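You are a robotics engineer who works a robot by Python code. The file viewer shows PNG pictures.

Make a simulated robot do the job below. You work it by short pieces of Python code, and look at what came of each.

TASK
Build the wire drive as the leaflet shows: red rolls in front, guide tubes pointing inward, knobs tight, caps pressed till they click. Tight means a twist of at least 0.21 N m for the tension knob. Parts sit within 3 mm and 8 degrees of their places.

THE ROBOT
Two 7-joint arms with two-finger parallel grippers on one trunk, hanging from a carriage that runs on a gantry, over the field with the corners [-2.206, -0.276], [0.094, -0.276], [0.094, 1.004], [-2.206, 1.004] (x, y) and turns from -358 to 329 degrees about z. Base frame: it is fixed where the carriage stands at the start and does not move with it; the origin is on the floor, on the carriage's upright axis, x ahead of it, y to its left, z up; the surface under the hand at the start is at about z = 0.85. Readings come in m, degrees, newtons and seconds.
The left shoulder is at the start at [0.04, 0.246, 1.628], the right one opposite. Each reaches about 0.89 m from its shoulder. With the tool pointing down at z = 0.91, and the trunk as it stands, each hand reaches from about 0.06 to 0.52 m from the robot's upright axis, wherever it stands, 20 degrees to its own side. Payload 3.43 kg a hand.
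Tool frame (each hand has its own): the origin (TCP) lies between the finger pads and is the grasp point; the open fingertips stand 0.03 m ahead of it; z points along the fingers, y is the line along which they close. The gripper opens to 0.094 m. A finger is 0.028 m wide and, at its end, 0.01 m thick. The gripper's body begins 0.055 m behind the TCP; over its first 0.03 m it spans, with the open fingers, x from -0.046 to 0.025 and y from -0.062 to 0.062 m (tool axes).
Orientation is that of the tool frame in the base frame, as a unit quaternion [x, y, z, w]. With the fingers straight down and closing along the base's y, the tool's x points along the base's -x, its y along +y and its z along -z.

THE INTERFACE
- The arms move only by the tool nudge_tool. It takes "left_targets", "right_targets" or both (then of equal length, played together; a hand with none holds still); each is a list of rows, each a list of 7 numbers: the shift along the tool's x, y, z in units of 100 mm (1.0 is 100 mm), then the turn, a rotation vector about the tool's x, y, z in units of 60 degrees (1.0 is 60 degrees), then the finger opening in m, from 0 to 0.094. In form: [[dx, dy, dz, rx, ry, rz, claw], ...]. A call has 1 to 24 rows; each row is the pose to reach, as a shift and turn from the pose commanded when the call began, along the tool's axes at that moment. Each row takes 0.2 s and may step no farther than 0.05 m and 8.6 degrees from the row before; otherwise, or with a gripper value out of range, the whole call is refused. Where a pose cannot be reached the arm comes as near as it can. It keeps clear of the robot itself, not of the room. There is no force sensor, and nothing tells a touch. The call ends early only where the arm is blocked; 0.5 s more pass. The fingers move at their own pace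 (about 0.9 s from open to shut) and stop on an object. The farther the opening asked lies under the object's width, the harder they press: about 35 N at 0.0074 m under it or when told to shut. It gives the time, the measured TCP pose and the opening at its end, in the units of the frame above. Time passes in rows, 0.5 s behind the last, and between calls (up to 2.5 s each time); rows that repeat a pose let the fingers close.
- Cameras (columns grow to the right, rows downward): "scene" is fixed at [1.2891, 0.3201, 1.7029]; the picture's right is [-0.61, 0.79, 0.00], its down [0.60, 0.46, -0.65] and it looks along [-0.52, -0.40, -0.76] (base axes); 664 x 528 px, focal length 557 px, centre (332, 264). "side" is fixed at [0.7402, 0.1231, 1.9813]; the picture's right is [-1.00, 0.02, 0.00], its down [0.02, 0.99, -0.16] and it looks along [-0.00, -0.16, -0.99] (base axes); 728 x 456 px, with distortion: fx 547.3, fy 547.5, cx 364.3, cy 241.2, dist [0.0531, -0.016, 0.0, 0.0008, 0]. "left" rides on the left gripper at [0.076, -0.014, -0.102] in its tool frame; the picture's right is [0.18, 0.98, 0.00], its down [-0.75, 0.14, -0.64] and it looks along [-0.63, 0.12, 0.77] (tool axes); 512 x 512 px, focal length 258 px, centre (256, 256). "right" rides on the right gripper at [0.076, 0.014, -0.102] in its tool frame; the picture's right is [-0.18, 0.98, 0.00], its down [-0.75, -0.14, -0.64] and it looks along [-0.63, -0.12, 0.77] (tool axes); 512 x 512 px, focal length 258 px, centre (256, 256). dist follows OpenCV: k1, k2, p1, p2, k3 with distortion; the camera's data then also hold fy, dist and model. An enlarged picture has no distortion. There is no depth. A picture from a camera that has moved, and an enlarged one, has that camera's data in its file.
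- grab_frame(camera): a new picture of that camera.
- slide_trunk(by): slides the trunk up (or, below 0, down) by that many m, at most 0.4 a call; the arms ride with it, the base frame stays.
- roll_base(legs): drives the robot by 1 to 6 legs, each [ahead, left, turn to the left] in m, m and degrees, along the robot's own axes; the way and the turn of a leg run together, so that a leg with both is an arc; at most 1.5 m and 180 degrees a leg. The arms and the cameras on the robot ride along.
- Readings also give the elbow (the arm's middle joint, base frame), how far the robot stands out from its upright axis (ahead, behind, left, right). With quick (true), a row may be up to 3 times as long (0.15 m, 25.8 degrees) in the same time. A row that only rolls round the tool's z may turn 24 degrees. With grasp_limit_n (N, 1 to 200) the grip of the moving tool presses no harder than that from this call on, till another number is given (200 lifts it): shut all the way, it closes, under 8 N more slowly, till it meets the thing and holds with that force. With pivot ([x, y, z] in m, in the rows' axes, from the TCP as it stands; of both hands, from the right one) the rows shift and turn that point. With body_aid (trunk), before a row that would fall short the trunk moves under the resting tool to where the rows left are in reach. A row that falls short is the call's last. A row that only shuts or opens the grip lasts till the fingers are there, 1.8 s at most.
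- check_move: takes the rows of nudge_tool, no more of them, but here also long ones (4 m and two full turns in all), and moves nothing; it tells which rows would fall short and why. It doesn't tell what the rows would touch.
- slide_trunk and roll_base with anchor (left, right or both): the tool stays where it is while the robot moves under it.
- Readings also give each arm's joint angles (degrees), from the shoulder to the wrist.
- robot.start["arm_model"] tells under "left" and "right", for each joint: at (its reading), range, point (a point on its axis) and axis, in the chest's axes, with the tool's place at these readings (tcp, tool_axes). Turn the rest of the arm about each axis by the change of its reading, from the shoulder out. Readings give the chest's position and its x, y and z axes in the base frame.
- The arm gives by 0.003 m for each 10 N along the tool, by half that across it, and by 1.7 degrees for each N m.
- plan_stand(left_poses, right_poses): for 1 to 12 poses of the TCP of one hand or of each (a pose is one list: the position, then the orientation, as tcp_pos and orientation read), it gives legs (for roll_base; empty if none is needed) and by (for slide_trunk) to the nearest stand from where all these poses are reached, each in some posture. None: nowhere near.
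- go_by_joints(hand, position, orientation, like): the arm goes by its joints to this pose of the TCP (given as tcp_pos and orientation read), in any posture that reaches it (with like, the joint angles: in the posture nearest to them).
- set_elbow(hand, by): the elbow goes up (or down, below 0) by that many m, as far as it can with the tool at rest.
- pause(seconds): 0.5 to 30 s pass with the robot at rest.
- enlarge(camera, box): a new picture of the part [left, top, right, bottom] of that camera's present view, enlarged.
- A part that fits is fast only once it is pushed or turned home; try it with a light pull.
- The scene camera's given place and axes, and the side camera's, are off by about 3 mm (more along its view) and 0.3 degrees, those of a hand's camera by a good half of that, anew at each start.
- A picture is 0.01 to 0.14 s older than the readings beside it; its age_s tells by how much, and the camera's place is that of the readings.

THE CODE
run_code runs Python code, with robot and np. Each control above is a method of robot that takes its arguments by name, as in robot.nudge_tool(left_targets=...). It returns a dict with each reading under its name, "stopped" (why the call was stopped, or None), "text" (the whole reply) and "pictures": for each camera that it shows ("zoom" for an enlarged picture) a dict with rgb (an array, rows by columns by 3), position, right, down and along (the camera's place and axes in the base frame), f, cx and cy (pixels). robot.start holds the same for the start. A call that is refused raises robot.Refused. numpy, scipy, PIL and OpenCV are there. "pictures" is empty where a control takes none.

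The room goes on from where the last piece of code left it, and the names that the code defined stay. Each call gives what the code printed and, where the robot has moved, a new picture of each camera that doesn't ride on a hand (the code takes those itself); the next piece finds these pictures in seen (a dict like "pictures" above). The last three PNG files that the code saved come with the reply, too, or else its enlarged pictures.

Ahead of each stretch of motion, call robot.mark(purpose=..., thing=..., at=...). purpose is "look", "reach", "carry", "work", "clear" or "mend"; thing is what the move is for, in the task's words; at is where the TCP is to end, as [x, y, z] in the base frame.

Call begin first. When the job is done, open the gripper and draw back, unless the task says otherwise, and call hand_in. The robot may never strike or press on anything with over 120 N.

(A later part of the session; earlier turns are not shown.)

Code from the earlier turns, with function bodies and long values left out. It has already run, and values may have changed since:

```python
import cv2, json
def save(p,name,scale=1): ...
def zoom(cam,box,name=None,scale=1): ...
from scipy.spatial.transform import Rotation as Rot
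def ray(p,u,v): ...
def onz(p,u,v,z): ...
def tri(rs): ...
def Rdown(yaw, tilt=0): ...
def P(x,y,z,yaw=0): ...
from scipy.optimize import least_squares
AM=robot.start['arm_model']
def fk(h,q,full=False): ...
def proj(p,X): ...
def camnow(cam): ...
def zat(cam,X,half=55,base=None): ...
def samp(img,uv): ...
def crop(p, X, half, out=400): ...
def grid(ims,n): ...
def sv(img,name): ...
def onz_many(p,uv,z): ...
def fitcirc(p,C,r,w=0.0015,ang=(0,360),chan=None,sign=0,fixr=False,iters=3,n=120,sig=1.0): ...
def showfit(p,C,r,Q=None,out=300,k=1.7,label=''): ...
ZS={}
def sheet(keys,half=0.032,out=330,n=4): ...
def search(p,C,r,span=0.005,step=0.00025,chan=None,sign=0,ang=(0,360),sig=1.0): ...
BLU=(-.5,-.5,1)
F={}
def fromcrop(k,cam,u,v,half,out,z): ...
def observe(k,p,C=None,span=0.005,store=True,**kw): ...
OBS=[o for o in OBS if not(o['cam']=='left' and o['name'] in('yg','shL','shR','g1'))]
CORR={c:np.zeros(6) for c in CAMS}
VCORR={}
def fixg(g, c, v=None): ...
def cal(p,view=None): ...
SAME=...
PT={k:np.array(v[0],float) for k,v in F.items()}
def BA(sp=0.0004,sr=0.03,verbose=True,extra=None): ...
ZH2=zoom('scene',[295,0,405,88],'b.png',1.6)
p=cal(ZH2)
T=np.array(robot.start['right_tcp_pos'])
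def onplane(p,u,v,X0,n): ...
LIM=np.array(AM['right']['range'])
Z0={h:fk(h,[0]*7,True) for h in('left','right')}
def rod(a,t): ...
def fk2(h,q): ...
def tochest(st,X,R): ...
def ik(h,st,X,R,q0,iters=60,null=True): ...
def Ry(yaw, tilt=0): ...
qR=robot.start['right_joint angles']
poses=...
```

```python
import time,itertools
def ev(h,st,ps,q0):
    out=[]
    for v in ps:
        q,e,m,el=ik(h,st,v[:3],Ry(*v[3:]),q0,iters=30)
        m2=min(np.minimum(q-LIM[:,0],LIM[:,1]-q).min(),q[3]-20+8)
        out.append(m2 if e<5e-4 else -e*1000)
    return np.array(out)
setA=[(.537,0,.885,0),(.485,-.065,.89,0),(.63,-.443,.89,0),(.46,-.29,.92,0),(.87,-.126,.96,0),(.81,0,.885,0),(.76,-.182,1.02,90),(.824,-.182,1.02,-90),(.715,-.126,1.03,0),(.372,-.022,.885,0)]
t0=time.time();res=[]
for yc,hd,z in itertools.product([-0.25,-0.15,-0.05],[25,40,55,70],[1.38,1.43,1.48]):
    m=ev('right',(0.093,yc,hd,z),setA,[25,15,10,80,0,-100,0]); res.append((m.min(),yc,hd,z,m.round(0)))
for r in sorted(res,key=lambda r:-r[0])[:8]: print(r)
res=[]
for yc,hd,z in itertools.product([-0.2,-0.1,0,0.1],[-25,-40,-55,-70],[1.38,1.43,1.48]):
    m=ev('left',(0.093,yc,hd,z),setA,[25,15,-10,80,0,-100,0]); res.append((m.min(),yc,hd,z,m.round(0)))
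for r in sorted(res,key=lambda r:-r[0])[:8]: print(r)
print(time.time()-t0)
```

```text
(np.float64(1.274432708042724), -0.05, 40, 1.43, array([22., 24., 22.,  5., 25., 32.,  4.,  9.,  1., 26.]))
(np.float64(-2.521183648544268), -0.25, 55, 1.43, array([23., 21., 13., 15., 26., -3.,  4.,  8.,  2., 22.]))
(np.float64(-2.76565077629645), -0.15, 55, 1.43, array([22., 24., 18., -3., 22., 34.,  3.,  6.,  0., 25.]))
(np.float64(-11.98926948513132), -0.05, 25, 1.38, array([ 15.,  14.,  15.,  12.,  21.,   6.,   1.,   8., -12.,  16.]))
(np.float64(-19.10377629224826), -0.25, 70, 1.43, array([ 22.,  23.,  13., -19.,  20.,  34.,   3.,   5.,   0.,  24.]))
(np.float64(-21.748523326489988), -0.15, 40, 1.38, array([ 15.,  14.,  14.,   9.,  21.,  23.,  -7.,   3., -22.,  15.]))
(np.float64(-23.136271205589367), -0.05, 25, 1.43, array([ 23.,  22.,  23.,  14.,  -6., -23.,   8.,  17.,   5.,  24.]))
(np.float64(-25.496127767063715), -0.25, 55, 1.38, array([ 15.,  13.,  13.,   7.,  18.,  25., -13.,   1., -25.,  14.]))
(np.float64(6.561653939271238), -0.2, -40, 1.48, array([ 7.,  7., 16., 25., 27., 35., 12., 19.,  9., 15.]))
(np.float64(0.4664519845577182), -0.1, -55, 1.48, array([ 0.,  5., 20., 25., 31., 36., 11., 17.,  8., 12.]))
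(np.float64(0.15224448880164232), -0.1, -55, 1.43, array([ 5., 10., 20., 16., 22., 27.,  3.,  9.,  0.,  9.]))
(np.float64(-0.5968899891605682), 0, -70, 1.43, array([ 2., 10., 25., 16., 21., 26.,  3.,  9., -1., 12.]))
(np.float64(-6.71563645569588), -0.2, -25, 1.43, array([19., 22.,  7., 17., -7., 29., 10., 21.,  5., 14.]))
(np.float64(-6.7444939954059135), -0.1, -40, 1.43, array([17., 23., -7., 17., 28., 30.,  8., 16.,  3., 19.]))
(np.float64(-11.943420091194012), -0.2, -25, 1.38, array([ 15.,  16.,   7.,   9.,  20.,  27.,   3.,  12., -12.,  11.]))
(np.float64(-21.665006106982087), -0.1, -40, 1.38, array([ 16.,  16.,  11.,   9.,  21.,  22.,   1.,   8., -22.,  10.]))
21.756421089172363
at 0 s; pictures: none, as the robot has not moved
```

```python
def tcp_for(C,R,off):  # C: part point, off: where it lies in the tool frame
    return np.array(C)-R@np.array(off)
for st3 in[(0.093,-0.15,70),(0.093,-0.15,60)]:
  for zs in(1.12,1.2,1.28):
    for tilt in(35,40,45,50):
        o=[]
        for C,yaw in(((1.154,-.2356,.852),0),((1.147,-.058,.852),12)):
            R=Ry(yaw,tilt); X=tcp_for(C,R,[0.0135,0,0.03])
            q,e,m,el=ik('right',st3+(zs,),X,R,[40,50,30,40,0,-50,0],iters=40); o.append((q.round(0),round(e,4),el.round(2)))
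        print(st3[2],zs,tilt,*o[0],'|',*o[1][:2])
st=(0.093,-0.15,70,1.2)
for zs in(1.15,1.2,1.3):
    R=Ry(0,45); q,e,m,el=ik('right',st[:3]+(zs,),tcp_for((.76,-.105,.98),R,[0.0135,0,0.03]),R,[40,50,30,40,0,-50,0]); print('put',zs,q.round(0),round(e,4),el.round(2))
for zs in(1.25,1.28,1.31):
  for k in('g1','g2','red2','grey2'):
    q,e,m,el=ik('right',st[:3]+(zs,),[*PT[k][:2],0.882],Ry(0),[40,50,30,40,0,-90,0]); print(k,zs,q.round(0),round(e,4),el.round(2))
```

```text
70 1.12 35 [ 61.  69.  37.   8.  10. -52. -17.] 0.0069 [ 0.68 -0.21  1.09] | [ 74.  61.  16.   2.   1. -50.  -4.] 0.0196
70 1.12 40 [ 33.  62.  53.  30.  -4. -57.   1.] 0.0 [ 0.66 -0.22  1.02] | [ 52.  55.  34.  26.  -2. -55.  -1.] 0.0
70 1.12 45 [ 26.  57.  59.  40.  -5. -56.   2.] 0.0 [ 0.65 -0.22  0.98] | [ 42.  51.  40.  38.  -5. -54.   2.] 0.0
70 1.12 50 [ 22.  53.  63.  47.  -6. -52.   3.] 0.0 [ 0.64 -0.22  0.96] | [ 36.  48.  44.  45.  -5. -51.   3.] 0.0
70 1.2 35 [ 27.  63.  61.  20.  -2. -52.  -2.] 0.0585 [ 0.66 -0.24  1.09] | [ 57.  59.  30.   6.  -0. -45.  -3.] 0.0467
70 1.2 40 [ 37.  63.  57.  14.   4. -43. -11.] 0.0146 [ 0.66 -0.22  1.11] | [ 60.  58.  28.   2.   0. -37.  -4.] 0.0186
70 1.2 45 [ 26.  57.  58.  26.  -4. -42.   1.] 0.0 [ 0.65 -0.22  1.06] | [ 45.  51.  40.  22.  -2. -40.  -2.] 0.0
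70 1.2 50 [ 20.  53.  62.  35.  -6. -40.   4.] 0.0 [ 0.63 -0.22  1.03] | [ 36.  48.  44.  32.  -4. -39.   2.] 0.0
70 1.28 35 [ 19.  58.  66.  19.  -2. -45.  -2.] 0.0839 [ 0.64 -0.24  1.14] | [ 45.  57.  40.   6.  -1. -39.  -3.] 0.0837
70 1.28 40 [ 21.  56.  65.  20.  -2. -40.  -2.] 0.0596 [ 0.64 -0.23  1.13] | [ 45.  55.  40.   6.  -1. -33.  -3.] 0.0577
70 1.28 45 [ 20.  53.  67.  23.  -2. -35.  -4.] 0.043 [ 0.63 -0.23  1.12] | [ 45.  54.  41.   6.  -1. -27.  -4.] 0.0376
70 1.28 50 [ 31.  62.  59.   2.  -2. -18.  -4.] 0.0207 [ 0.66 -0.22  1.17] | [ 36.  48.  46.  19.  -2. -27.  -1.] 0.0241
60 1.12 35 [ 71.  60.  16.   6.  -0. -51.   1.] 0.0323 [ 0.67 -0.25  1.09] | [ 65.  47.  15.  19.  -2. -58.   3.] 0.0418
60 1.12 40 [ 64.  57.  22.  12.   0. -49.   0.] 0.0 [ 0.66 -0.24  1.07] | [ 65.  46.  16.  19.  -2. -52.   3.] 0.0196
60 1.12 45 [ 46.  52.  35.  33.  -1. -52.   2.] 0.0 [ 0.65 -0.24  1.  ] | [ 66.  45.  17.  16.   0. -44.   1.] 0.0
60 1.12 50 [ 39.  49.  40.  41.  -2. -50.   3.] 0.0 [ 0.63 -0.24  0.97] | [ 54.  42.  24.  32.  -1. -46.   2.] 0.0
60 1.2 35 [ 57.  59.  27.   6.  -0. -45.   1.] 0.0593 [ 0.66 -0.26  1.13] | [ 66.  48.  15.   6.   0. -45.   1.] 0.0583
60 1.2 40 [ 57.  57.  27.   6.  -0. -39.   1.] 0.0295 [ 0.66 -0.25  1.13] | [ 65.  46.  17.   6.  -0. -39.   1.] 0.0372
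60 1.2 45 [ 50.  54.  31.  14.  -1. -37.   2.] 0.0066 [ 0.65 -0.24  1.1 ] | [ 62.  45.  19.   9.  -0. -35.   1.] 0.0202
60 1.2 50 [ 41.  49.  39.  26.  -1. -36.   3.] 0.0 [ 0.64 -0.24  1.06] | [ 65.  45.  18.   2.   0. -25.   0.] 0.0084
60 1.28 35 [ 45.  57.  36.   6.  -1. -39.   2.] 0.0953 [ 0.65 -0.26  1.18] | [ 57.  46.  21.   6.  -0. -39.   2.] 0.0853
60 1.28 40 [ 46.  55.  35.   6.  -1. -33.   2.] 0.0681 [ 0.65 -0.26  1.17] | [ 56.  45.  22.   6.  -0. -33.   2.] 0.0657
60 1.28 45 [ 45.  54.  35.   6.  -1. -27.   3.] 0.0471 [ 0.65 -0.25  1.17] | [ 55.  44.  23.   6.  -0. -27.   2.] 0.0502
60 1.28 50 [ 34.  48.  38.  20.  -2. -27.   8.] 0.0331 [ 0.63 -0.25  1.12] | [ 52.  42.  26.  10.  -0. -22.   2.] 0.0382
put 1.15 [  -7.   24.   49.  141.    4. -114.   25.] 0.0 [ 0.48 -0.27  0.85]
put 1.2 [ -15.   19.   47.  141.    4. -104.   29.] 0.0 [ 0.44 -0.3   0.89]
put 1.3 [-33.  20.  37. 134.  15. -86.  39.] 0.0 [ 0.42 -0.38  1.02]
g1 1.25 [ 17.  48.  67.  47.   5. -97. -10.] 0.0 [ 0.62 -0.22  1.06]
g2 1.25 [   7.   34.   75.   74.    4. -108.  -11.] 0.0 [ 0.55 -0.23  0.99]
red2 1.25 [ 29.  51.  54.  35.   6. -92.  -4.] 0.0 [ 0.64 -0.19  1.09]
grey2 1.25 [ 33.  43.  45.  43.  10. -96.   1.] 0.0 [ 0.62 -0.14  1.07]
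g1 1.28 [ 17.  48.  67.  42.   5. -92. -10.] 0.0 [ 0.62 -0.22  1.09]
g2 1.28 [   7.   33.   75.   71.    5. -104.  -12.] 0.0 [ 0.55 -0.23  1.01]
red2 1.28 [ 31.  53.  54.  27.   3. -86.  -2.] 0.0 [ 0.64 -0.19  1.13]
grey2 1.28 [ 34.  43.  45.  38.  10. -91.   1.] 0.0 [ 0.62 -0.14  1.1 ]
g1 1.31 [ 18.  49.  67.  35.   4. -87.  -9.] 0.0 [ 0.62 -0.22  1.12]
g2 1.31 [   7.   32.   75.   67.    6. -100.  -13.] 0.0 [ 0.55 -0.23  1.04]
red2 1.31 [ 40.  60.  46.   5.  -0. -73.   1.] 0.0028 [ 0.66 -0.19  1.21]
grey2 1.31 [ 35.  44.  45.  31.   7. -85.   4.] 0.0 [ 0.63 -0.14  1.14]
at 0 s; pictures: none, as the robot has not moved
```

```python
H='right'
class St: pass
ST=St(); ST.r=robot.start; ST.X=np.array(robot.start['right_tcp_pos']); ST.R=Ry(0); ST.yaw=0.;ST.tilt=0.; ST.g=0.094
LOG=[]
def meas(r=None):
    r=r or ST.r; return np.array(r[H+'_tcp_pos']),Rot.from_quat(r[H+'_orientation']).as_matrix()
def report(r,tag=''):
    ST.r=r; X,R=meas(r); e=np.degrees(Rot.from_matrix(R@ST.R.T).as_rotvec())
    LOG.append((tag,ST.X.copy(),ST.R.copy(),X,R,r[H+'_finger_gap']))
    print(tag,'t',r['time'],'tcp',X,'dev mm',((X-ST.X)*1000).round(1),'deg',e.round(2),'gap',r[H+'_finger_gap'],'q',r[H+'_joint angles'],'el',np.round(r[H+'_elbow'],2),'STOPPED '+str(r['stopped']) if r['stopped'] else '')
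def torows(seq):
    rows=[]
    for X,R,g in seq:
        d=ST.R.T@(X-ST.X)/0.1; rv=np.degrees(Rot.from_matrix(ST.R.T@R).as_rotvec())
        if rows:
            prev=np.array(rows[-1][3:6])*60; n=np.linalg.norm(rv)
            if n>1e-6:
                c=[rv*(1+k*360/n) for k in(-1,0,1)]; rv=min(c,key=lambda v:np.linalg.norm(v-prev))
        rows.append([float(v) for v in d]+[float(v) for v in rv/60]+[float(g)])
    return rows
def plan(wps,g=None,v=0.045,w=8.2,blend=0.03,vend=0.012,gat=0.0,vstart=0.015):
    """wps: (x,y,z,yaw,tilt); returns rows on a rounded path with eased ends"""
    Q=[np.r_[ST.X,ST.yaw,ST.tilt]]+[np.array(list(p)+[0]*(5-len(p)),float) for p in wps]
    pts=[Q[0]]
    for i in range(1,len(Q)-1):
        a,b,c=Q[i-1],Q[i],Q[i+1]; la=np.linalg.norm((b-a)[:3]);lc=np.linalg.norm((c-b)[:3])
        bl=blend[i-1] if isinstance(blend,(list,tuple)) else blend
        p0=b+(a-b)*min(0.5 if i>1 else 0.9,bl/max(la,1e-9));p2=b+(c-b)*min(0.5 if i<len(Q)-2 else 0.9,bl/max(lc,1e-9))
        for t in np.linspace(0,1,12): pts.append((1-t)**2*p0+2*t*(1-t)*b+t*t*p2)
    pts.append(Q[-1]); D=[pts[0]]
    for a,b in zip(pts[:-1],pts[1:]):
        for t in np.linspace(0,1,21)[1:]: D.append(a+(b-a)*t)
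    D=np.array(D); dl=np.linalg.norm(np.diff(D[:,:3],axis=0),axis=1); da=np.linalg.norm(np.diff(D[:,3:],axis=0),axis=1)
    s=np.r_[0,np.cumsum(dl)]; sm=(s[1:]+s[:-1])/2
    vv=np.minimum(v,np.minimum(np.sqrt(vstart**2+2*0.02*sm),np.sqrt(vend**2+2*0.012*(s[-1]-sm))))
    dt=np.maximum(dl/vv,da/w); T=np.r_[0,np.cumsum(dt)]; n=max(1,int(np.ceil(T[-1]-1e-6)))
    out=[]
    for k in range(1,n+1):
        p=np.array([np.interp(T[-1]*k/n,T,D[:,j]) for j in range(5)])
        out.append((p,ST.g if (g is None or k/n<gat) else g))
    return out
def play(pl,tag='',check=True,dry=False,**kw):
    for i in range(0,len(pl),24):
        ch=pl[i:i+24]; rows=torows([(p[:3],Ry(p[3],p[4]),g) for p,g in ch])
        if check:
            c=robot.check_move(**{H+'_targets':rows}); t=c['text']
            if dry: print(len(pl),'rows:',t); return
            if not okcheck(t): print('NOT RUN:',t); raise RuntimeError('check failed')
        r=robot.nudge_tool(**{H+'_targets':rows},**kw)
        p,g=ch[-1]; ST.X=p[:3].copy();ST.yaw=p[3];ST.tilt=p[4];ST.R=Ry(p[3],p[4]);ST.g=g
        report(r,tag)
        if r['stopped']: print(r['text']); raise RuntimeError('stopped')
    return r
def wire(p,segs,im,tr,col=(0,255,255)):
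    u0,v0,s=tr
    for S in segs:
        uv=(proj(p,np.array(S))-[u0,v0])*s-0.5
        cv2.polylines(im,[np.round(uv*16).astype(np.int32)],False,col,1,cv2.LINE_AA,4)
def circ(C,r,z=None,n=40):
    a=np.linspace(0,2*np.pi,n+1); return np.c_[C[0]+r*np.cos(a),C[1]+r*np.sin(a),np.full(n+1,C[2] if z is None else z)]
def rect(C,hx,hy,z,yaw=0):
    return np.array([[C[0],C[1],z]+rod([0,0,1],np.radians(yaw))@[a*hx,b*hy,0] for a,b in((1,1),(-1,1),(-1,-1),(1,-1),(1,1))])
def view(p,X,half,segs=(),out=400,label=''):
    d=(np.array(X)-p['position'])@p['along']; im,tr=crop(p,np.array(X),half*p['f']/d,out); im=im.copy(); wire(p,segs,im,tr)
    cv2.putText(im,label,(3,14),0,0.5,(255,255,0),1); return im
zt=PT['armA_s'][2]-0.008; print('table',zt)
for k in('w1','w2','k1','k2'): PT[k]=onz(cal(ZS[k,'side']),*proj(ZS[k,'side'],{'w1':[0.4808,-0.1342,.86],'w2':[0.416,-0.1026,.86],'k1':[0.4349,-0.0521,.86],'k2':[0.3711,-0.0238,.86]}[k])[0],zt+0.016)
ims=[]
for k,r,hs in(('red2',.02,[0]),('grey2',.02,[0]),('g3',.022,[0]),('knob1',.009,[0]),('sp1',.0075,[0]),('k1',.012,[0]),('w1',.012,[0]),('yg',.02,[0])):
    ims.append(view(cal(ZS[k,'scene']),PT[k]-[0,0,.006],.028,[circ(PT[k],r),circ(PT[k],r,zt)]+([circ(PT[k],.015,zt+.008)] if k=='knob1' else []),330,k))
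sv(grid(ims,4),'a.png')
play(plan([(.33,-.2,1.11,-49)],g=0.045),dry=True)
```

```text
table 0.8514176822728461
7 rows: every row is in reach
at 0 s; pictures: scene, side, a.png
```

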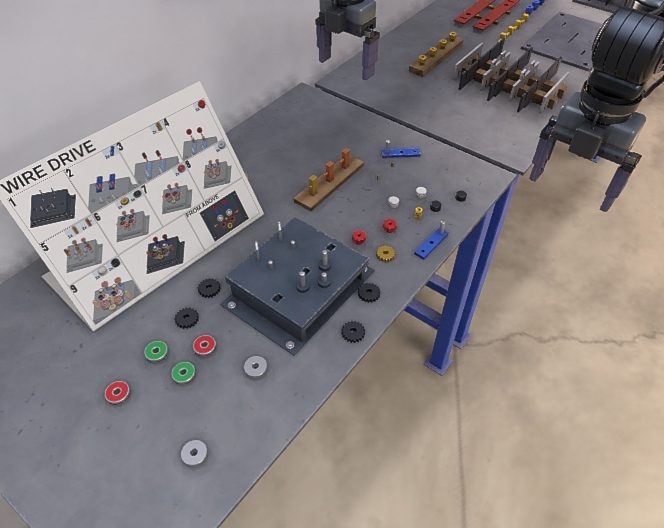

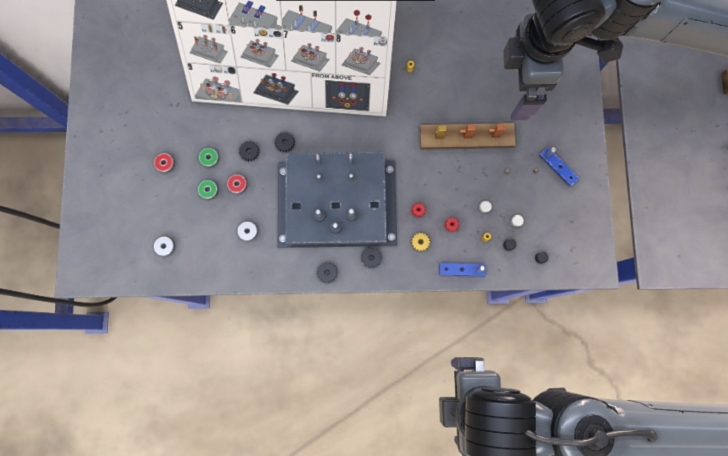

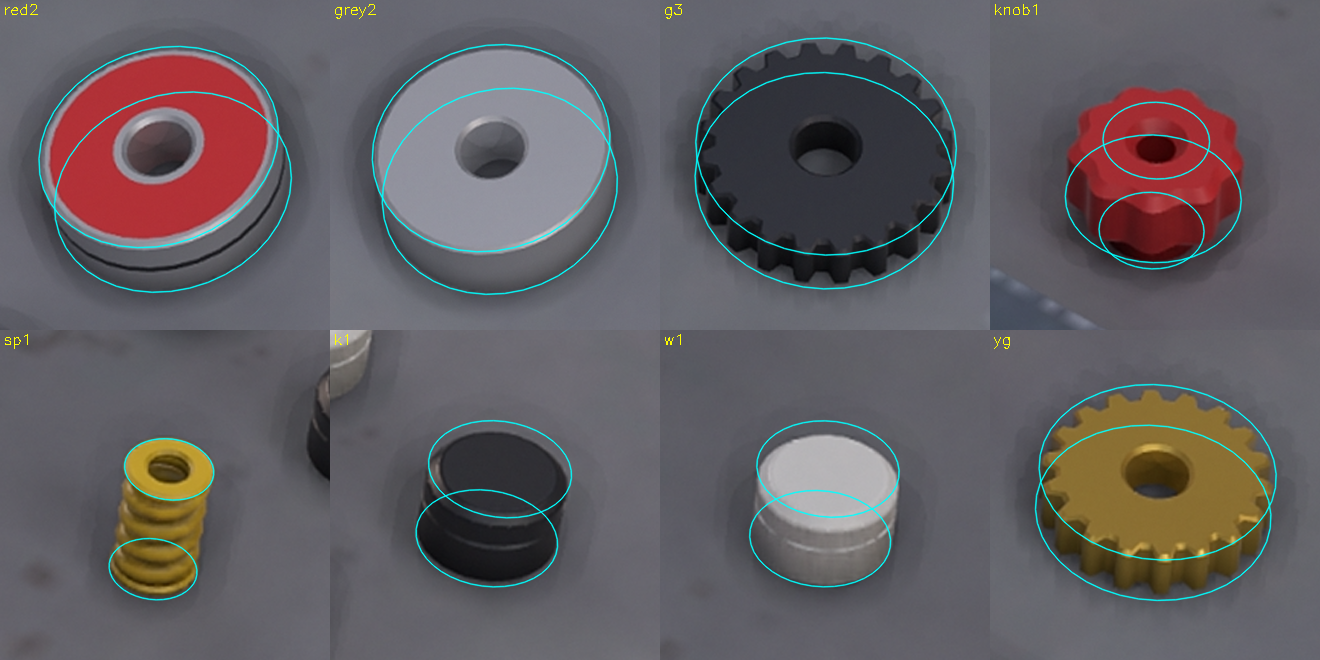

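```python
def okcheck(t): return 'every row is in reach' in t
d=PT['armB_s']-PT['armB_m']; aB=np.degrees(np.arctan2(d[1],d[0])); print(aB)
C=PT['armB_m']
robot.mark(purpose='reach',thing='first blue pressure arm',at=[C[0],C[1],0.883])
play(plan([(C[0],C[1],1.115,aB-180)],g=0.044),'over armB')
def slide(by,**kw):
    r=robot.slide_trunk(by=by,**kw); z0=ST.r['chest position'][2]
    if not kw: ST.X=ST.X+[0,0,by]
    report(r,'slide'); print('chest',r['chest position'],r['robot x, y, heading'],r['trunk travel left (down, up)'],r['left_tcp_pos']); return r
p1=camnow('right'); p1['cam']='right'
r=slide(-0.17)
p2=camnow('right'); p2['cam']='right'; save(p2,'a.png',1.5)
for p,(l) in((p1,LOG[-2]),(p2,LOG[-1])):
    print(l[4].T@(p['position']-l[3]),l[4].T@p['right'],l[4].T@p['along'])
```

```text
130.65618066904423
over armB t 1.9 tcp [ 0.3213 -0.2122  1.1159] dev mm [-0.4  1.7  0.9] deg [-0.1   0.05  0.16] gap 0.0442 q [-18.7, 0.1, -3.1, 115.0, -9.7, -96.3, 61.8] el [-0.04 -0.24  1.3 ] 
slide t 4.5 tcp [ 0.3204 -0.2135  0.9471] dev mm [-1.3  0.4  2.1] deg [0.   0.   0.31] gap 0.0442 q [-18.7, -0.5, -2.4, 115.0, -11.7, -96.4, 62.9] el [-0.04 -0.24  1.13] 
chest [-0.0007, 0.0004, 1.4587] [0.0017, 0.0021, 0.0] [-0.611, 0.17] [0.6014, 0.2224, 1.0263]
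[ 0.0764  0.0141 -0.1034] [-0.1842  0.9829 -0.0019] [-0.6332 -0.1172  0.7651]
[ 0.0768  0.0152 -0.102 ] [-0.1848  0.9827 -0.0001] [-0.633  -0.1189  0.765 ]
at 5 s; pictures: scene, side, a.png
```

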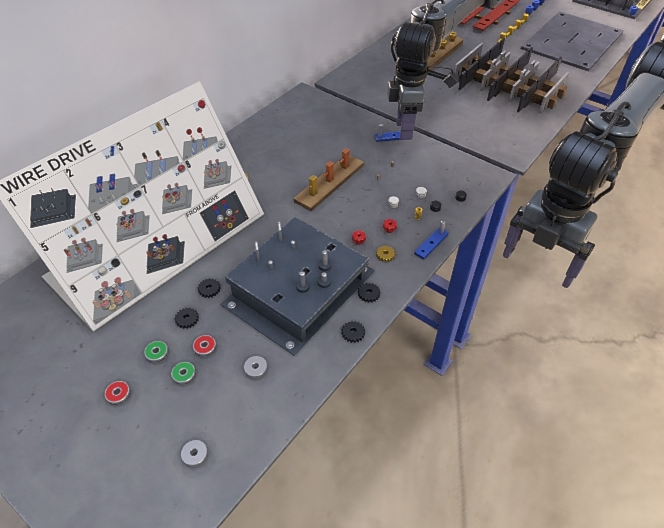

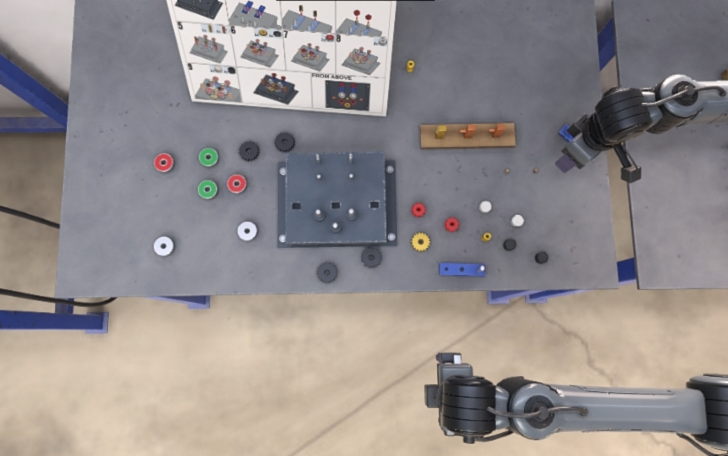

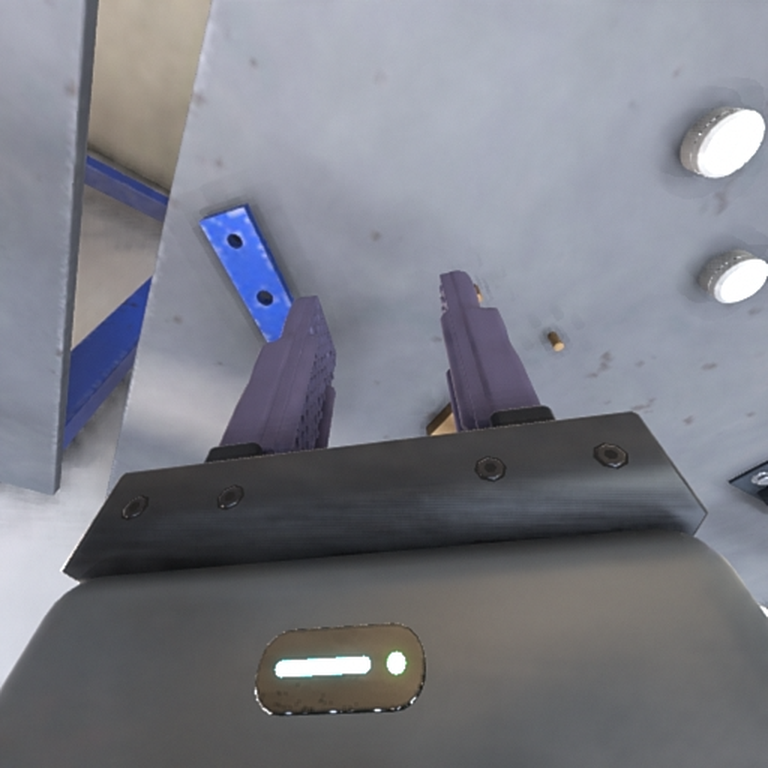

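```python
zoom('scene',[350,85,450,175],'a.png',1.4); zoom('side',[510,85,660,195],'b.png',1.4); save(p1,'c.png',1.5)
print(LOG[-1]); print(ST.r['text'])
```

```text
('slide', array([ 0.3217, -0.2139,  0.945 ]), array([[-0.6515,  0.7586,  0.    ],
       [ 0.7586,  0.6515,  0.    ],
       [ 0.    ,  0.    , -1.    ]]), array([ 0.3204, -0.2135,  0.9471]), array([[-0.6557,  0.7551,  0.    ],
       [ 0.7551,  0.6557,  0.    ],
       [ 0.    ,  0.    , -1.    ]]), 0.0442)
time: 4.5
left_tcp_pos: [0.6014, 0.2224, 1.0263]
left_orientation: [0.0, 1.0, 0.0, 0.0]
left_finger_gap: 0.0943
left_joint angles: [30.9, -1.3, -1.6, 69.1, -1.6, -100.0, 3.6]
left_elbow: [0.2411, 0.2378, 1.1845]
right_tcp_pos: [0.3204, -0.2135, 0.9471]
right_orientation: [0.415, 0.91, 0.0, 0.0]
right_finger_gap: 0.0442
right_joint angles: [-18.7, -0.5, -2.4, 115.0, -11.7, -96.4, 62.9]
right_elbow: [-0.04, -0.2441, 1.1262]
trunk travel left (down, up): [-0.611, 0.17]
robot x, y, heading: [0.0017, 0.0021, 0.0]
stands out: [0.648, 0.096, 0.305, 0.304]
chest position: [-0.0007, 0.0004, 1.4587]
chest axes: [[1.0, 0.0, 0.0], [0.0, 1.0, 0.0], [0.0, 0.0, 1.0]]
at 5 s; pictures: a.png, b.png, c.png
```

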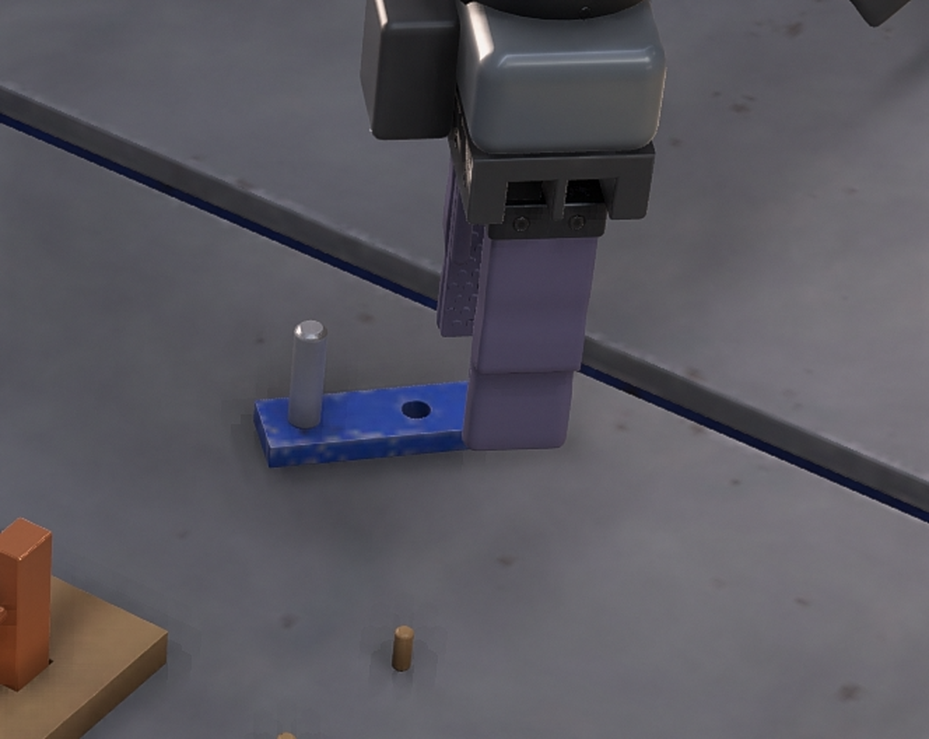

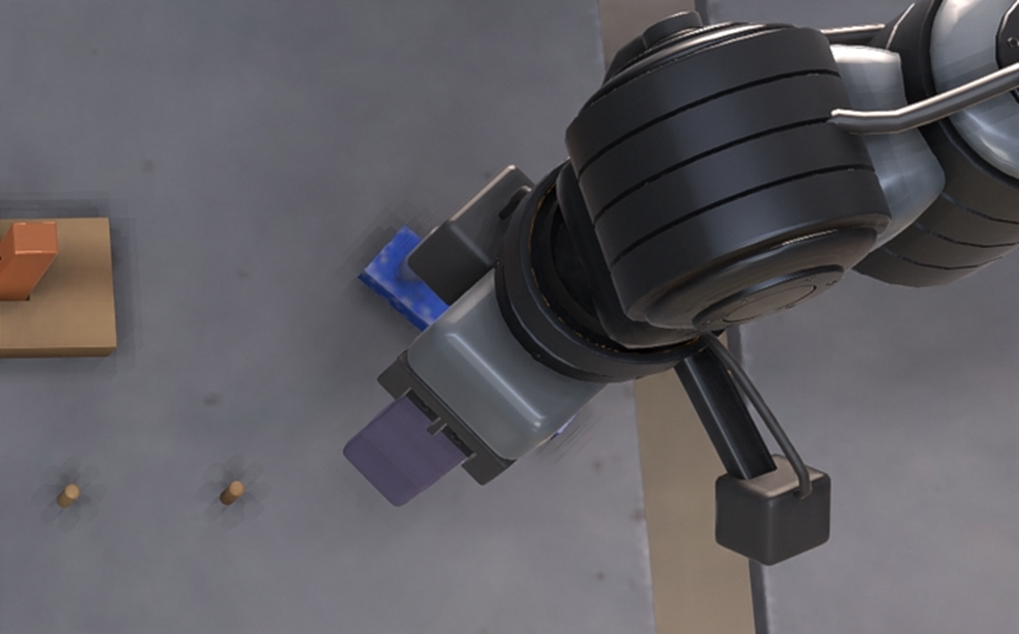

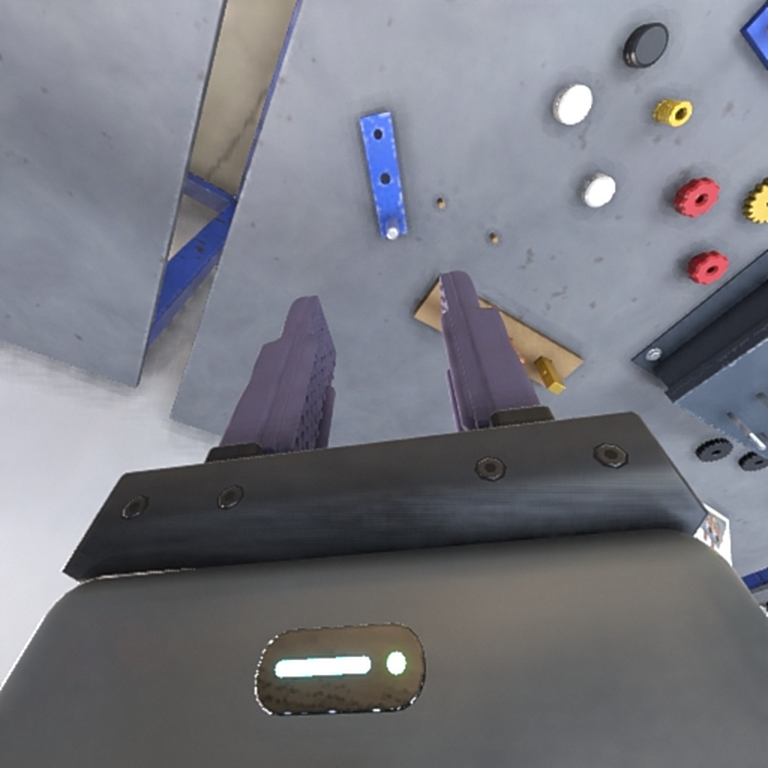

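```python
def hand():
    p=camnow('right'); p['cam']='right'; return p
def hz(X,size,base):
    # hand zoom covering +-size metres round X
    c=cal(base); d=(np.array(X)-c['position'])@c['along']; half=int(np.clip(size*c['f']/d,30,250))
    return zat('right',X,half=half,base=c)
c2=cal(p2)
ns=onz(c2,235/1.5,241/1.5,PT['armB_s'][2]); nm=onz(c2,265/1.5,298/1.5,PT['armB_s'][2]); print(ns,nm,np.linalg.norm(ns-nm))
zh=hz((ns+nm)/2,0.03,p2); zs=zat('scene',nm,half=45)
ims=[]
for k,X,r in(('armB2_s',ns,.0037),('armB2_m',nm,.0046)):
    F[k]=[X,r,BLU,1];PT[k]=X.copy()
    for p in (zh,zs):
        if p is zs and k=='armB2_s': continue
        o,im=observe(k,p,span=0.005); o['view']='v2' if p is zh else 'scene0'; ims.append(im); print(k,p['cam'],o['C'],o['r'],o['e'])
SAME[5]=SAME[5]+('armB2_s','armB2_m')
sv(grid(ims,3),'a.png')
zf=zoom('right',[170,165,350,345]);zf['cam']='right'; save(zf,'b.png',2)
zf2=zat('scene',ST.X-[0,0,.02],half=30); save(zf2,'c.png',1.5)
```

```text
[ 0.2526 -0.2414  0.8594] [ 0.2755 -0.2635  0.8594] 0.031779332804048085
armB2_s right [ 0.253  -0.2413  0.8594] 0.0036785581789434037 0.023116810649556056
armB2_m right [ 0.276  -0.2633  0.8594] 0.004558803356905219 0.032310716235729384
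armB2_m scene [ 0.2815 -0.2641  0.8594] 0.004596781314329503 0.11745138675728264
at 5 s; pictures: a.png, b.png, c.png
```

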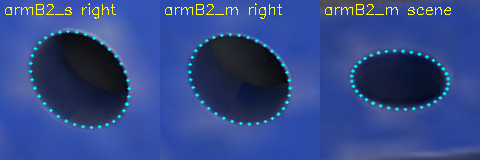

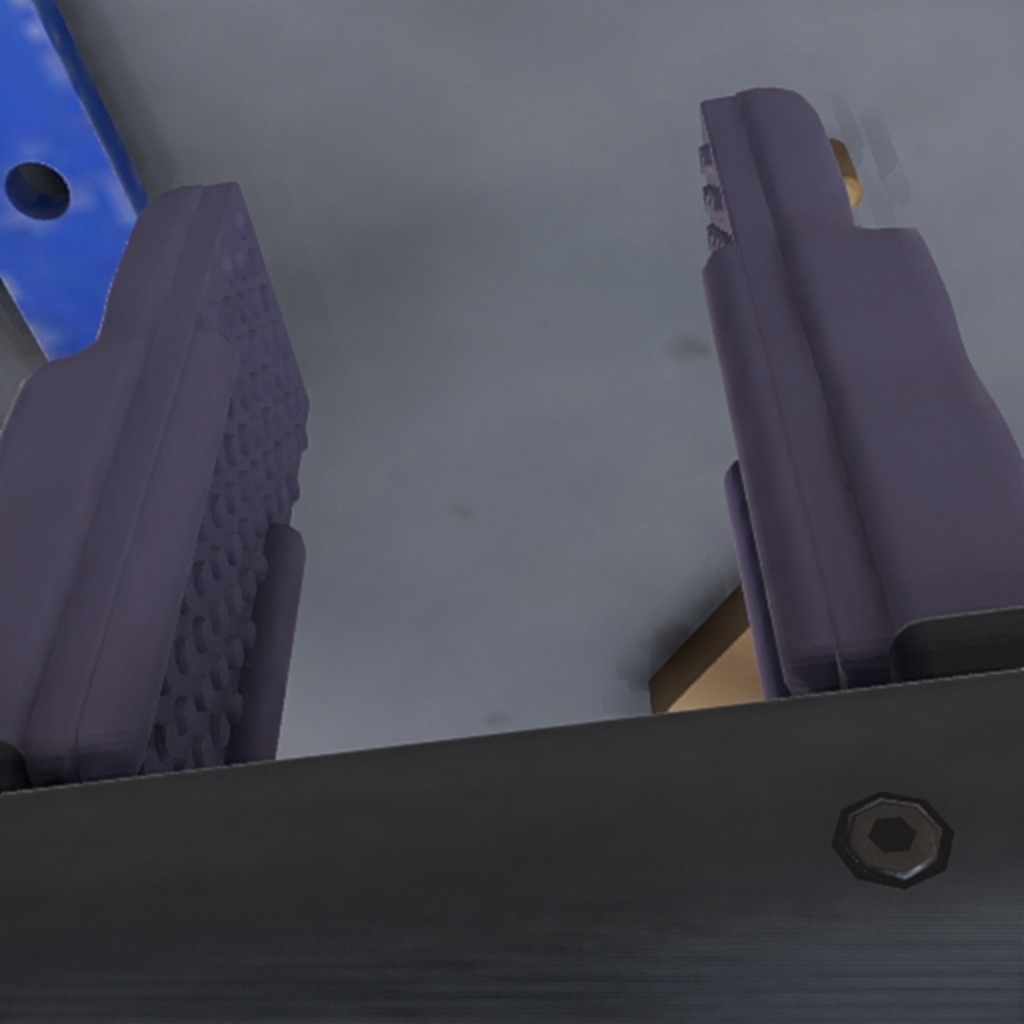

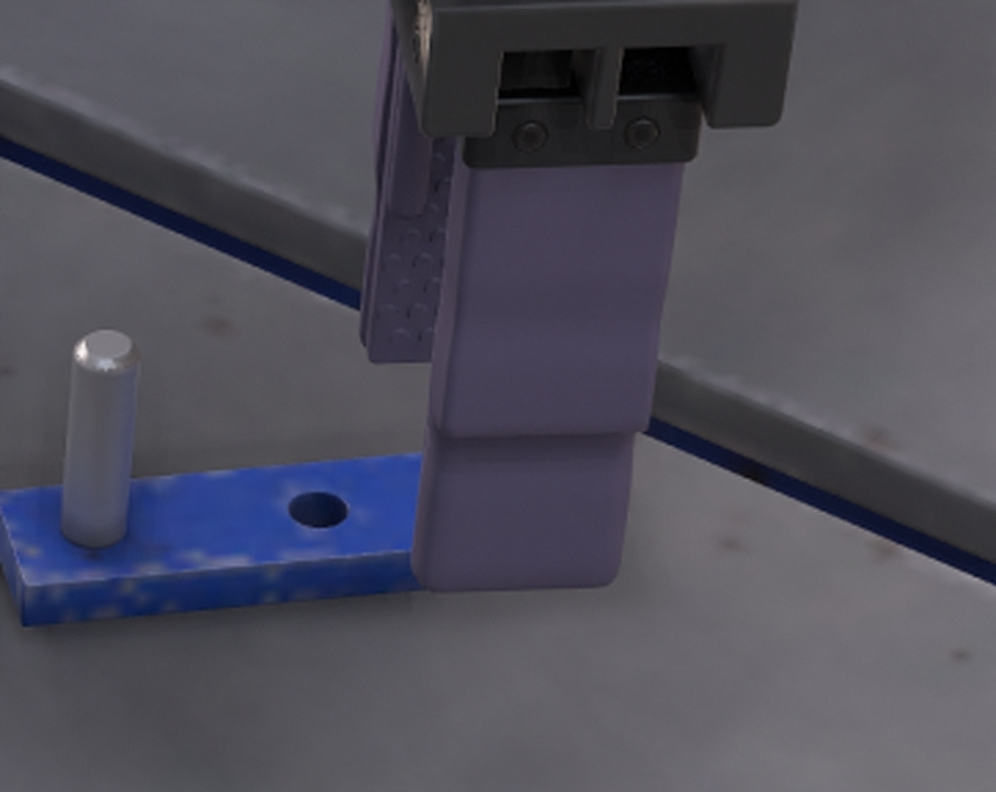

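```python
Rm=np.c_[[-0.1836,0.983,0],[-0.7537,-0.1408,-0.642],[-0.631,-0.118,0.7668]];U,_,Vt=np.linalg.svd(Rm);Rm=U@Vt; tm=np.array([0.076,0.0143,-0.1025])
def toolof(p,view=None):
    g=fixg(p,np.zeros(6),VCORR.get(view)); R=np.c_[g['right'],g['down'],g['along']]@Rm.T
    return g['position']-R@tm,R
def intool(p):
    # the hand picture with its camera in the tool frame
    g={k:v for k,v in p.items()}; g.update(position=tm,right=Rm[:,0],down=Rm[:,1],along=Rm[:,2]); return fixg(g,CORR['right'])
BA(sp=0.0005,sr=0.02)
print(PT['armB2_s'],PT['armB2_m'],PT['armA_s'])
T,R=toolof(p2,'v2'); print(T,np.degrees(Rot.from_matrix(R@ST.R.T).as_rotvec()))
g=intool(zf)
for u,v in((239,182),(310,403),(700,101)): print(onplane(g,u/2,v/2,np.array([0,0,.03]),[0,0,1])*1000,onplane(g,u/2,v/2,np.array([0,0,.028]),[0,0,1])*1000)
X,e=tri([ray(cal(zf,'v2'),155,201.5),ray(cal(zf2),368/1.5,362/1.5)]); print(R.T@(X-T)*1000,e)
```

```text
side [-1.13  2.33  2.95] [0.007 0.068 0.005] +- [1.17 1.21 2.03] [0.061 0.048 0.071]
scene [-0.37  0.84 -0.4 ] [0.106 0.075 0.082] +- [1.25 1.25 2.23] [0.032 0.052 0.06 ]
left [ 0.43  0.44 -1.39] [-0.192  0.107  0.148] +- [0.89 0.98 1.23] [0.111 0.095 0.092]
right [0.28 0.21 1.2 ] [ 0.045 -0.068 -0.141] +- [0.9  0.88 1.28] [0.088 0.082 0.101]
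 view left0 [0.01 0.09 0.11] [ 0.006 -0.004 -0.001]
 view right0 [-0.32  0.14 -0.24] [-0.003  0.005  0.001]
 view v2 [ 0.18 -0.38  0.22] [-0.003 -0.001  0.001]
rms mm 0.035 [('g4', 'left0', array([ 0.24, -0.01]))]
[ 0.2534 -0.2427  0.8585] [ 0.2765 -0.2648  0.8585] [ 0.5696 -0.0007  0.8585]
[ 0.3208 -0.2129  0.947 ] [-0.1322 -0.087   0.2461]
[ 13.5779 -22.368   30.    ] [ 14.5111 -21.8096  28.    ]
[-13.4497 -22.4028  30.    ] [-12.1061 -21.8438  28.    ]
[13.744  22.9684 30.    ] [14.6747 22.8384 28.    ]
[-13.7309 -22.5499  30.2505] [np.float64(0.00011179897746368419), np.float64(0.00011179897746358398)]
at 5 s; pictures: none, as the robot has not moved
```

```python
ST.X=T.copy()
ZT=PT['armA_s'][2]-0.0077; print('table',ZT)
d=PT['armB2_s']-PT['armB2_m']; aB=np.degrees(np.arctan2(d[1],d[0])); C=PT['armB2_m']
robot.mark(purpose='reach',thing='first blue pressure arm',at=[C[0],C[1],ZT+0.0312])
play(plan([(C[0],C[1],0.935,aB-180),(C[0],C[1],ZT+0.0312,aB-180)],blend=0.025),'at armB')
def state(tag=''):
    p=hand(); T,R=toolof(p); print(tag,'cam-tool',T,'dev',((T-ST.X)*1000).round(1),np.degrees(Rot.from_matrix(R@ST.R.T).as_rotvec()).round(2)); return p,T,R
p,T,R=state(); z=zoom('right',[170,130,350,330],'a.png',1.6); zs=zat('scene',ST.X-[0,0,.02],half=35); save(zs,'b.png',1.3)
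```

```text
table 0.8507772865266413
at armB t 6.0 tcp [ 0.2778 -0.2632  0.8791] dev mm [ 1.3  1.6 -2.9] deg [ 0.    0.   -0.09] gap 0.0442 q [-25.3, -1.5, 6.6, 109.4, -13.9, -83.9, 51.0] el [-0.08 -0.24  1.14] 
 cam-tool [ 0.2767 -0.2638  0.8818] dev [ 0.2  1.  -0.2] [ 0.   -0.02 -0.09]
at 6 s; pictures: scene, side, a.png, b.png
```

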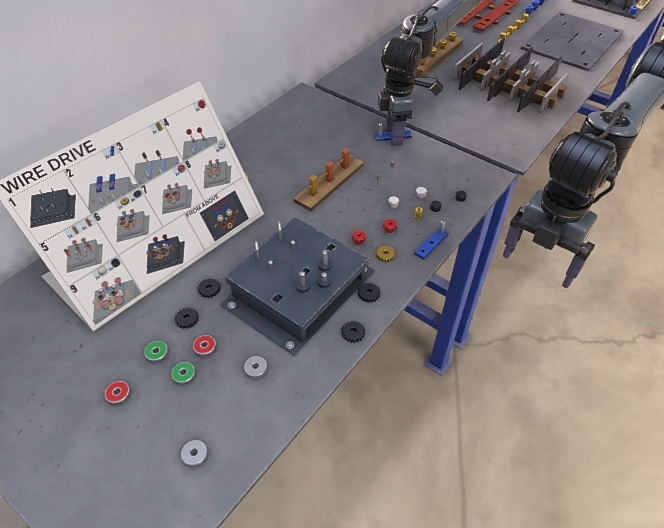

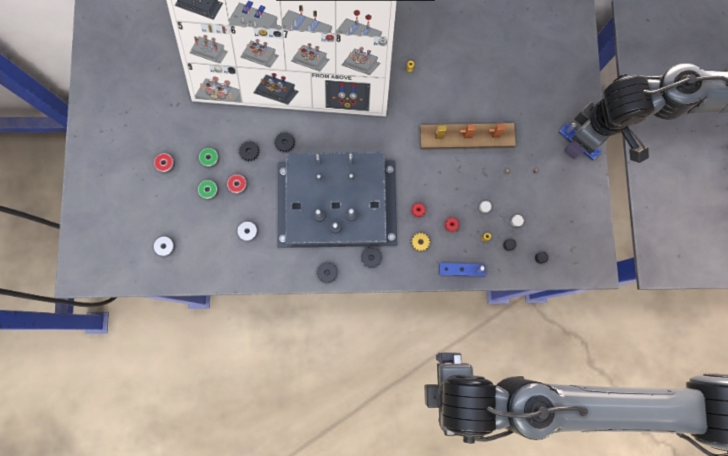

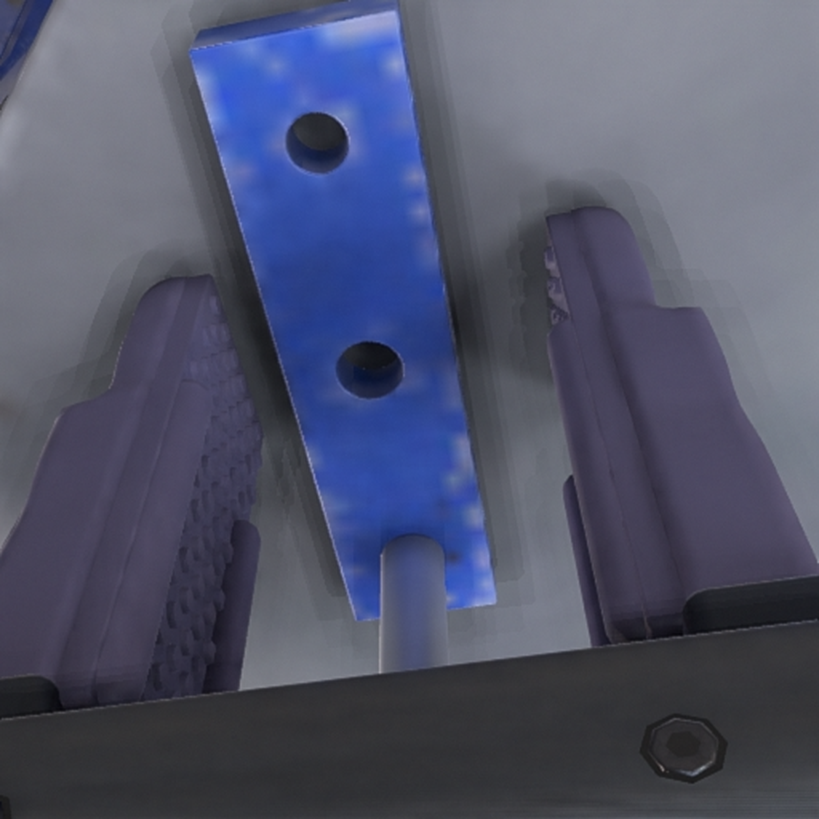

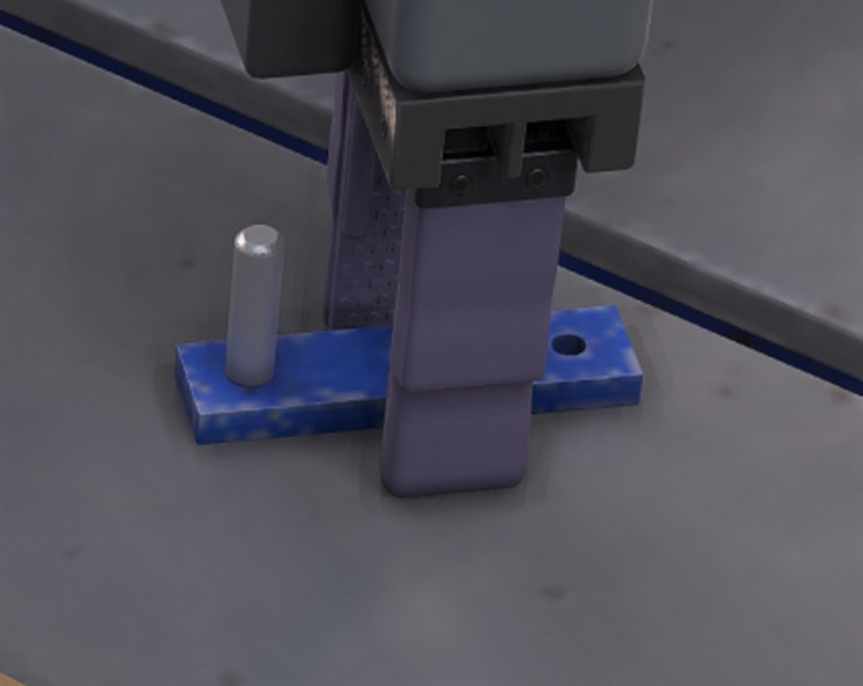

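```python
VN=[10]
def locate(keys,p=None,store=True,size=0.012,span=0.003,show=True,kws={}):
    """true tool pose from known features in the hand picture"""
    p=p or hand(); VN[0]+=1; vw='v%d'%VN[0]; os_=[];ims=[]
    for k in keys:
        z=hz(PT[k],size,p); c=cal(z); uv=proj(c,PT[k])[0]; C=onz(z,*uv,PT[k][2])
        o,im=observe(k,z,C=C,span=span,store=False,**kws.get(k,{})); o['view']=vw; os_.append(o); ims.append(im)
    def res(t):
        r=[]
        for o in os_:
            g=fixg(o['g'],CORR['right'],np.r_[t,0,0,0]); d=(PT[o['name']]-g['position'])@g['along']
            r.append((proj(g,PT[o['name']])[0]-o['uv'])*d/g['f']/0.00007)
        return np.r_[np.concatenate(r),t/0.001]
    s=least_squares(res,np.zeros(3),x_scale=1e-3,loss='soft_l1',f_scale=2); VCORR[vw]=np.r_[s.x,0,0,0]
    T,R=toolof(p,vw); p['view']=vw
    print(' locate',vw,T,'dev',((T-ST.X)*1000).round(2),np.degrees(Rot.from_matrix(R@ST.R.T).as_rotvec()).round(2),'noise',(s.x*1000).round(1),'res mm',(s.fun[:-3]*0.07).round(2),'r',[round(o['r']*1000,2) for o in os_])
    if store: OBS.extend(os_)
    ST.ims=ims
    return p,T,R
def grip(g,tag='grip',**kw):
    r=robot.nudge_tool(**{H+'_targets':[[0,0,0,0,0,0,float(g)]]},**kw); ST.g=g; report(r,tag); return r
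p,T,R=locate(['armB2_s','armB2_m'])
print('in tool',R.T@(PT['armB2_s']-T)*1000,R.T@(PT['armB2_m']-T)*1000)
grip(0.016)
def heldcirc(Ct,r,chan,sign,p=None,size=0.012,span=0.003,**kw):
    """circle square to the tool's z on a held part; Ct in the tool frame"""
    p=p or hand(); T,R=toolof(p); z=hz(T+R@Ct,size,p); g=intool(z)
    C=search(g,np.array(Ct,float),r,span,chan=chan,sign=sign,ang=kw.get('ang',(0,360))); C,r2,e,Q=fitcirc(g,C,r,w=kw.pop('w',0.0007),chan=chan,sign=sign,**kw)
    return C,r2,e,showfit(g,C,r2,out=240),z
def heldarm(p=None):
    p=p or hand(); out=[heldcirc([x,0,0.0233],r,BLU,1,p) for x,r in((0.032,.0037),(0,.0046))]
    g=intool(p); k=0.0319/np.linalg.norm(out[0][0]-out[1][0])
    Cs=[g['position']+(o[0]-g['position'])*k for o in out]
    print(' held arm',[(o[0]*1000).round(2) for o in out],[round(o[1]*1000,2) for o in out],'scaled',[(c*1000).round(2) for c in Cs]); ST.ims=[o[3] for o in out]
    return Cs
Cs=heldarm(); zoom('right',[170,130,350,330],'a.png',1.6)
print(np.linalg.norm(PT['armA_s']-PT['armA_m']),np.linalg.norm(PT['armB_s']-PT['armB_m']),np.linalg.norm(PT['armB2_s']-PT['armB2_m']),PT['studL']-PT['studR'])
```

```text
locate v11 [ 0.2782 -0.262   0.8811] dev [ 1.62  2.86 -0.88] [ 0.   -0.02 -0.09] noise [ 1.5  1.9 -0.7] res mm [-0.02  0.01  0.03 -0.02] r [np.float64(3.7), np.float64(4.64)]
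in tool [31.1404 -3.241  22.621 ] [-0.8063 -3.1916 22.6321]
grip t 7.6 tcp [ 0.2779 -0.2631  0.8792] dev mm [ 1.4  1.7 -2.8] deg [ 0.15  0.06 -0.09] gap 0.0231 q [-25.3, -1.6, 6.6, 109.4, -13.9, -84.0, 50.9] el [-0.08 -0.24  1.14] 
 held arm [array([30.96,  0.17, 23.3 ]), array([-1.17,  0.19, 23.3 ])] [np.float64(3.67), np.float64(4.65)] scaled [array([31.28,  0.27, 22.39]), array([-0.62,  0.3 , 22.39])]
0.03192038965112488 0.03192877792105051 0.03194669467101815 [ 0.0639 -0.      0.    ]
at 8 s; pictures: scene, side, a.png
```

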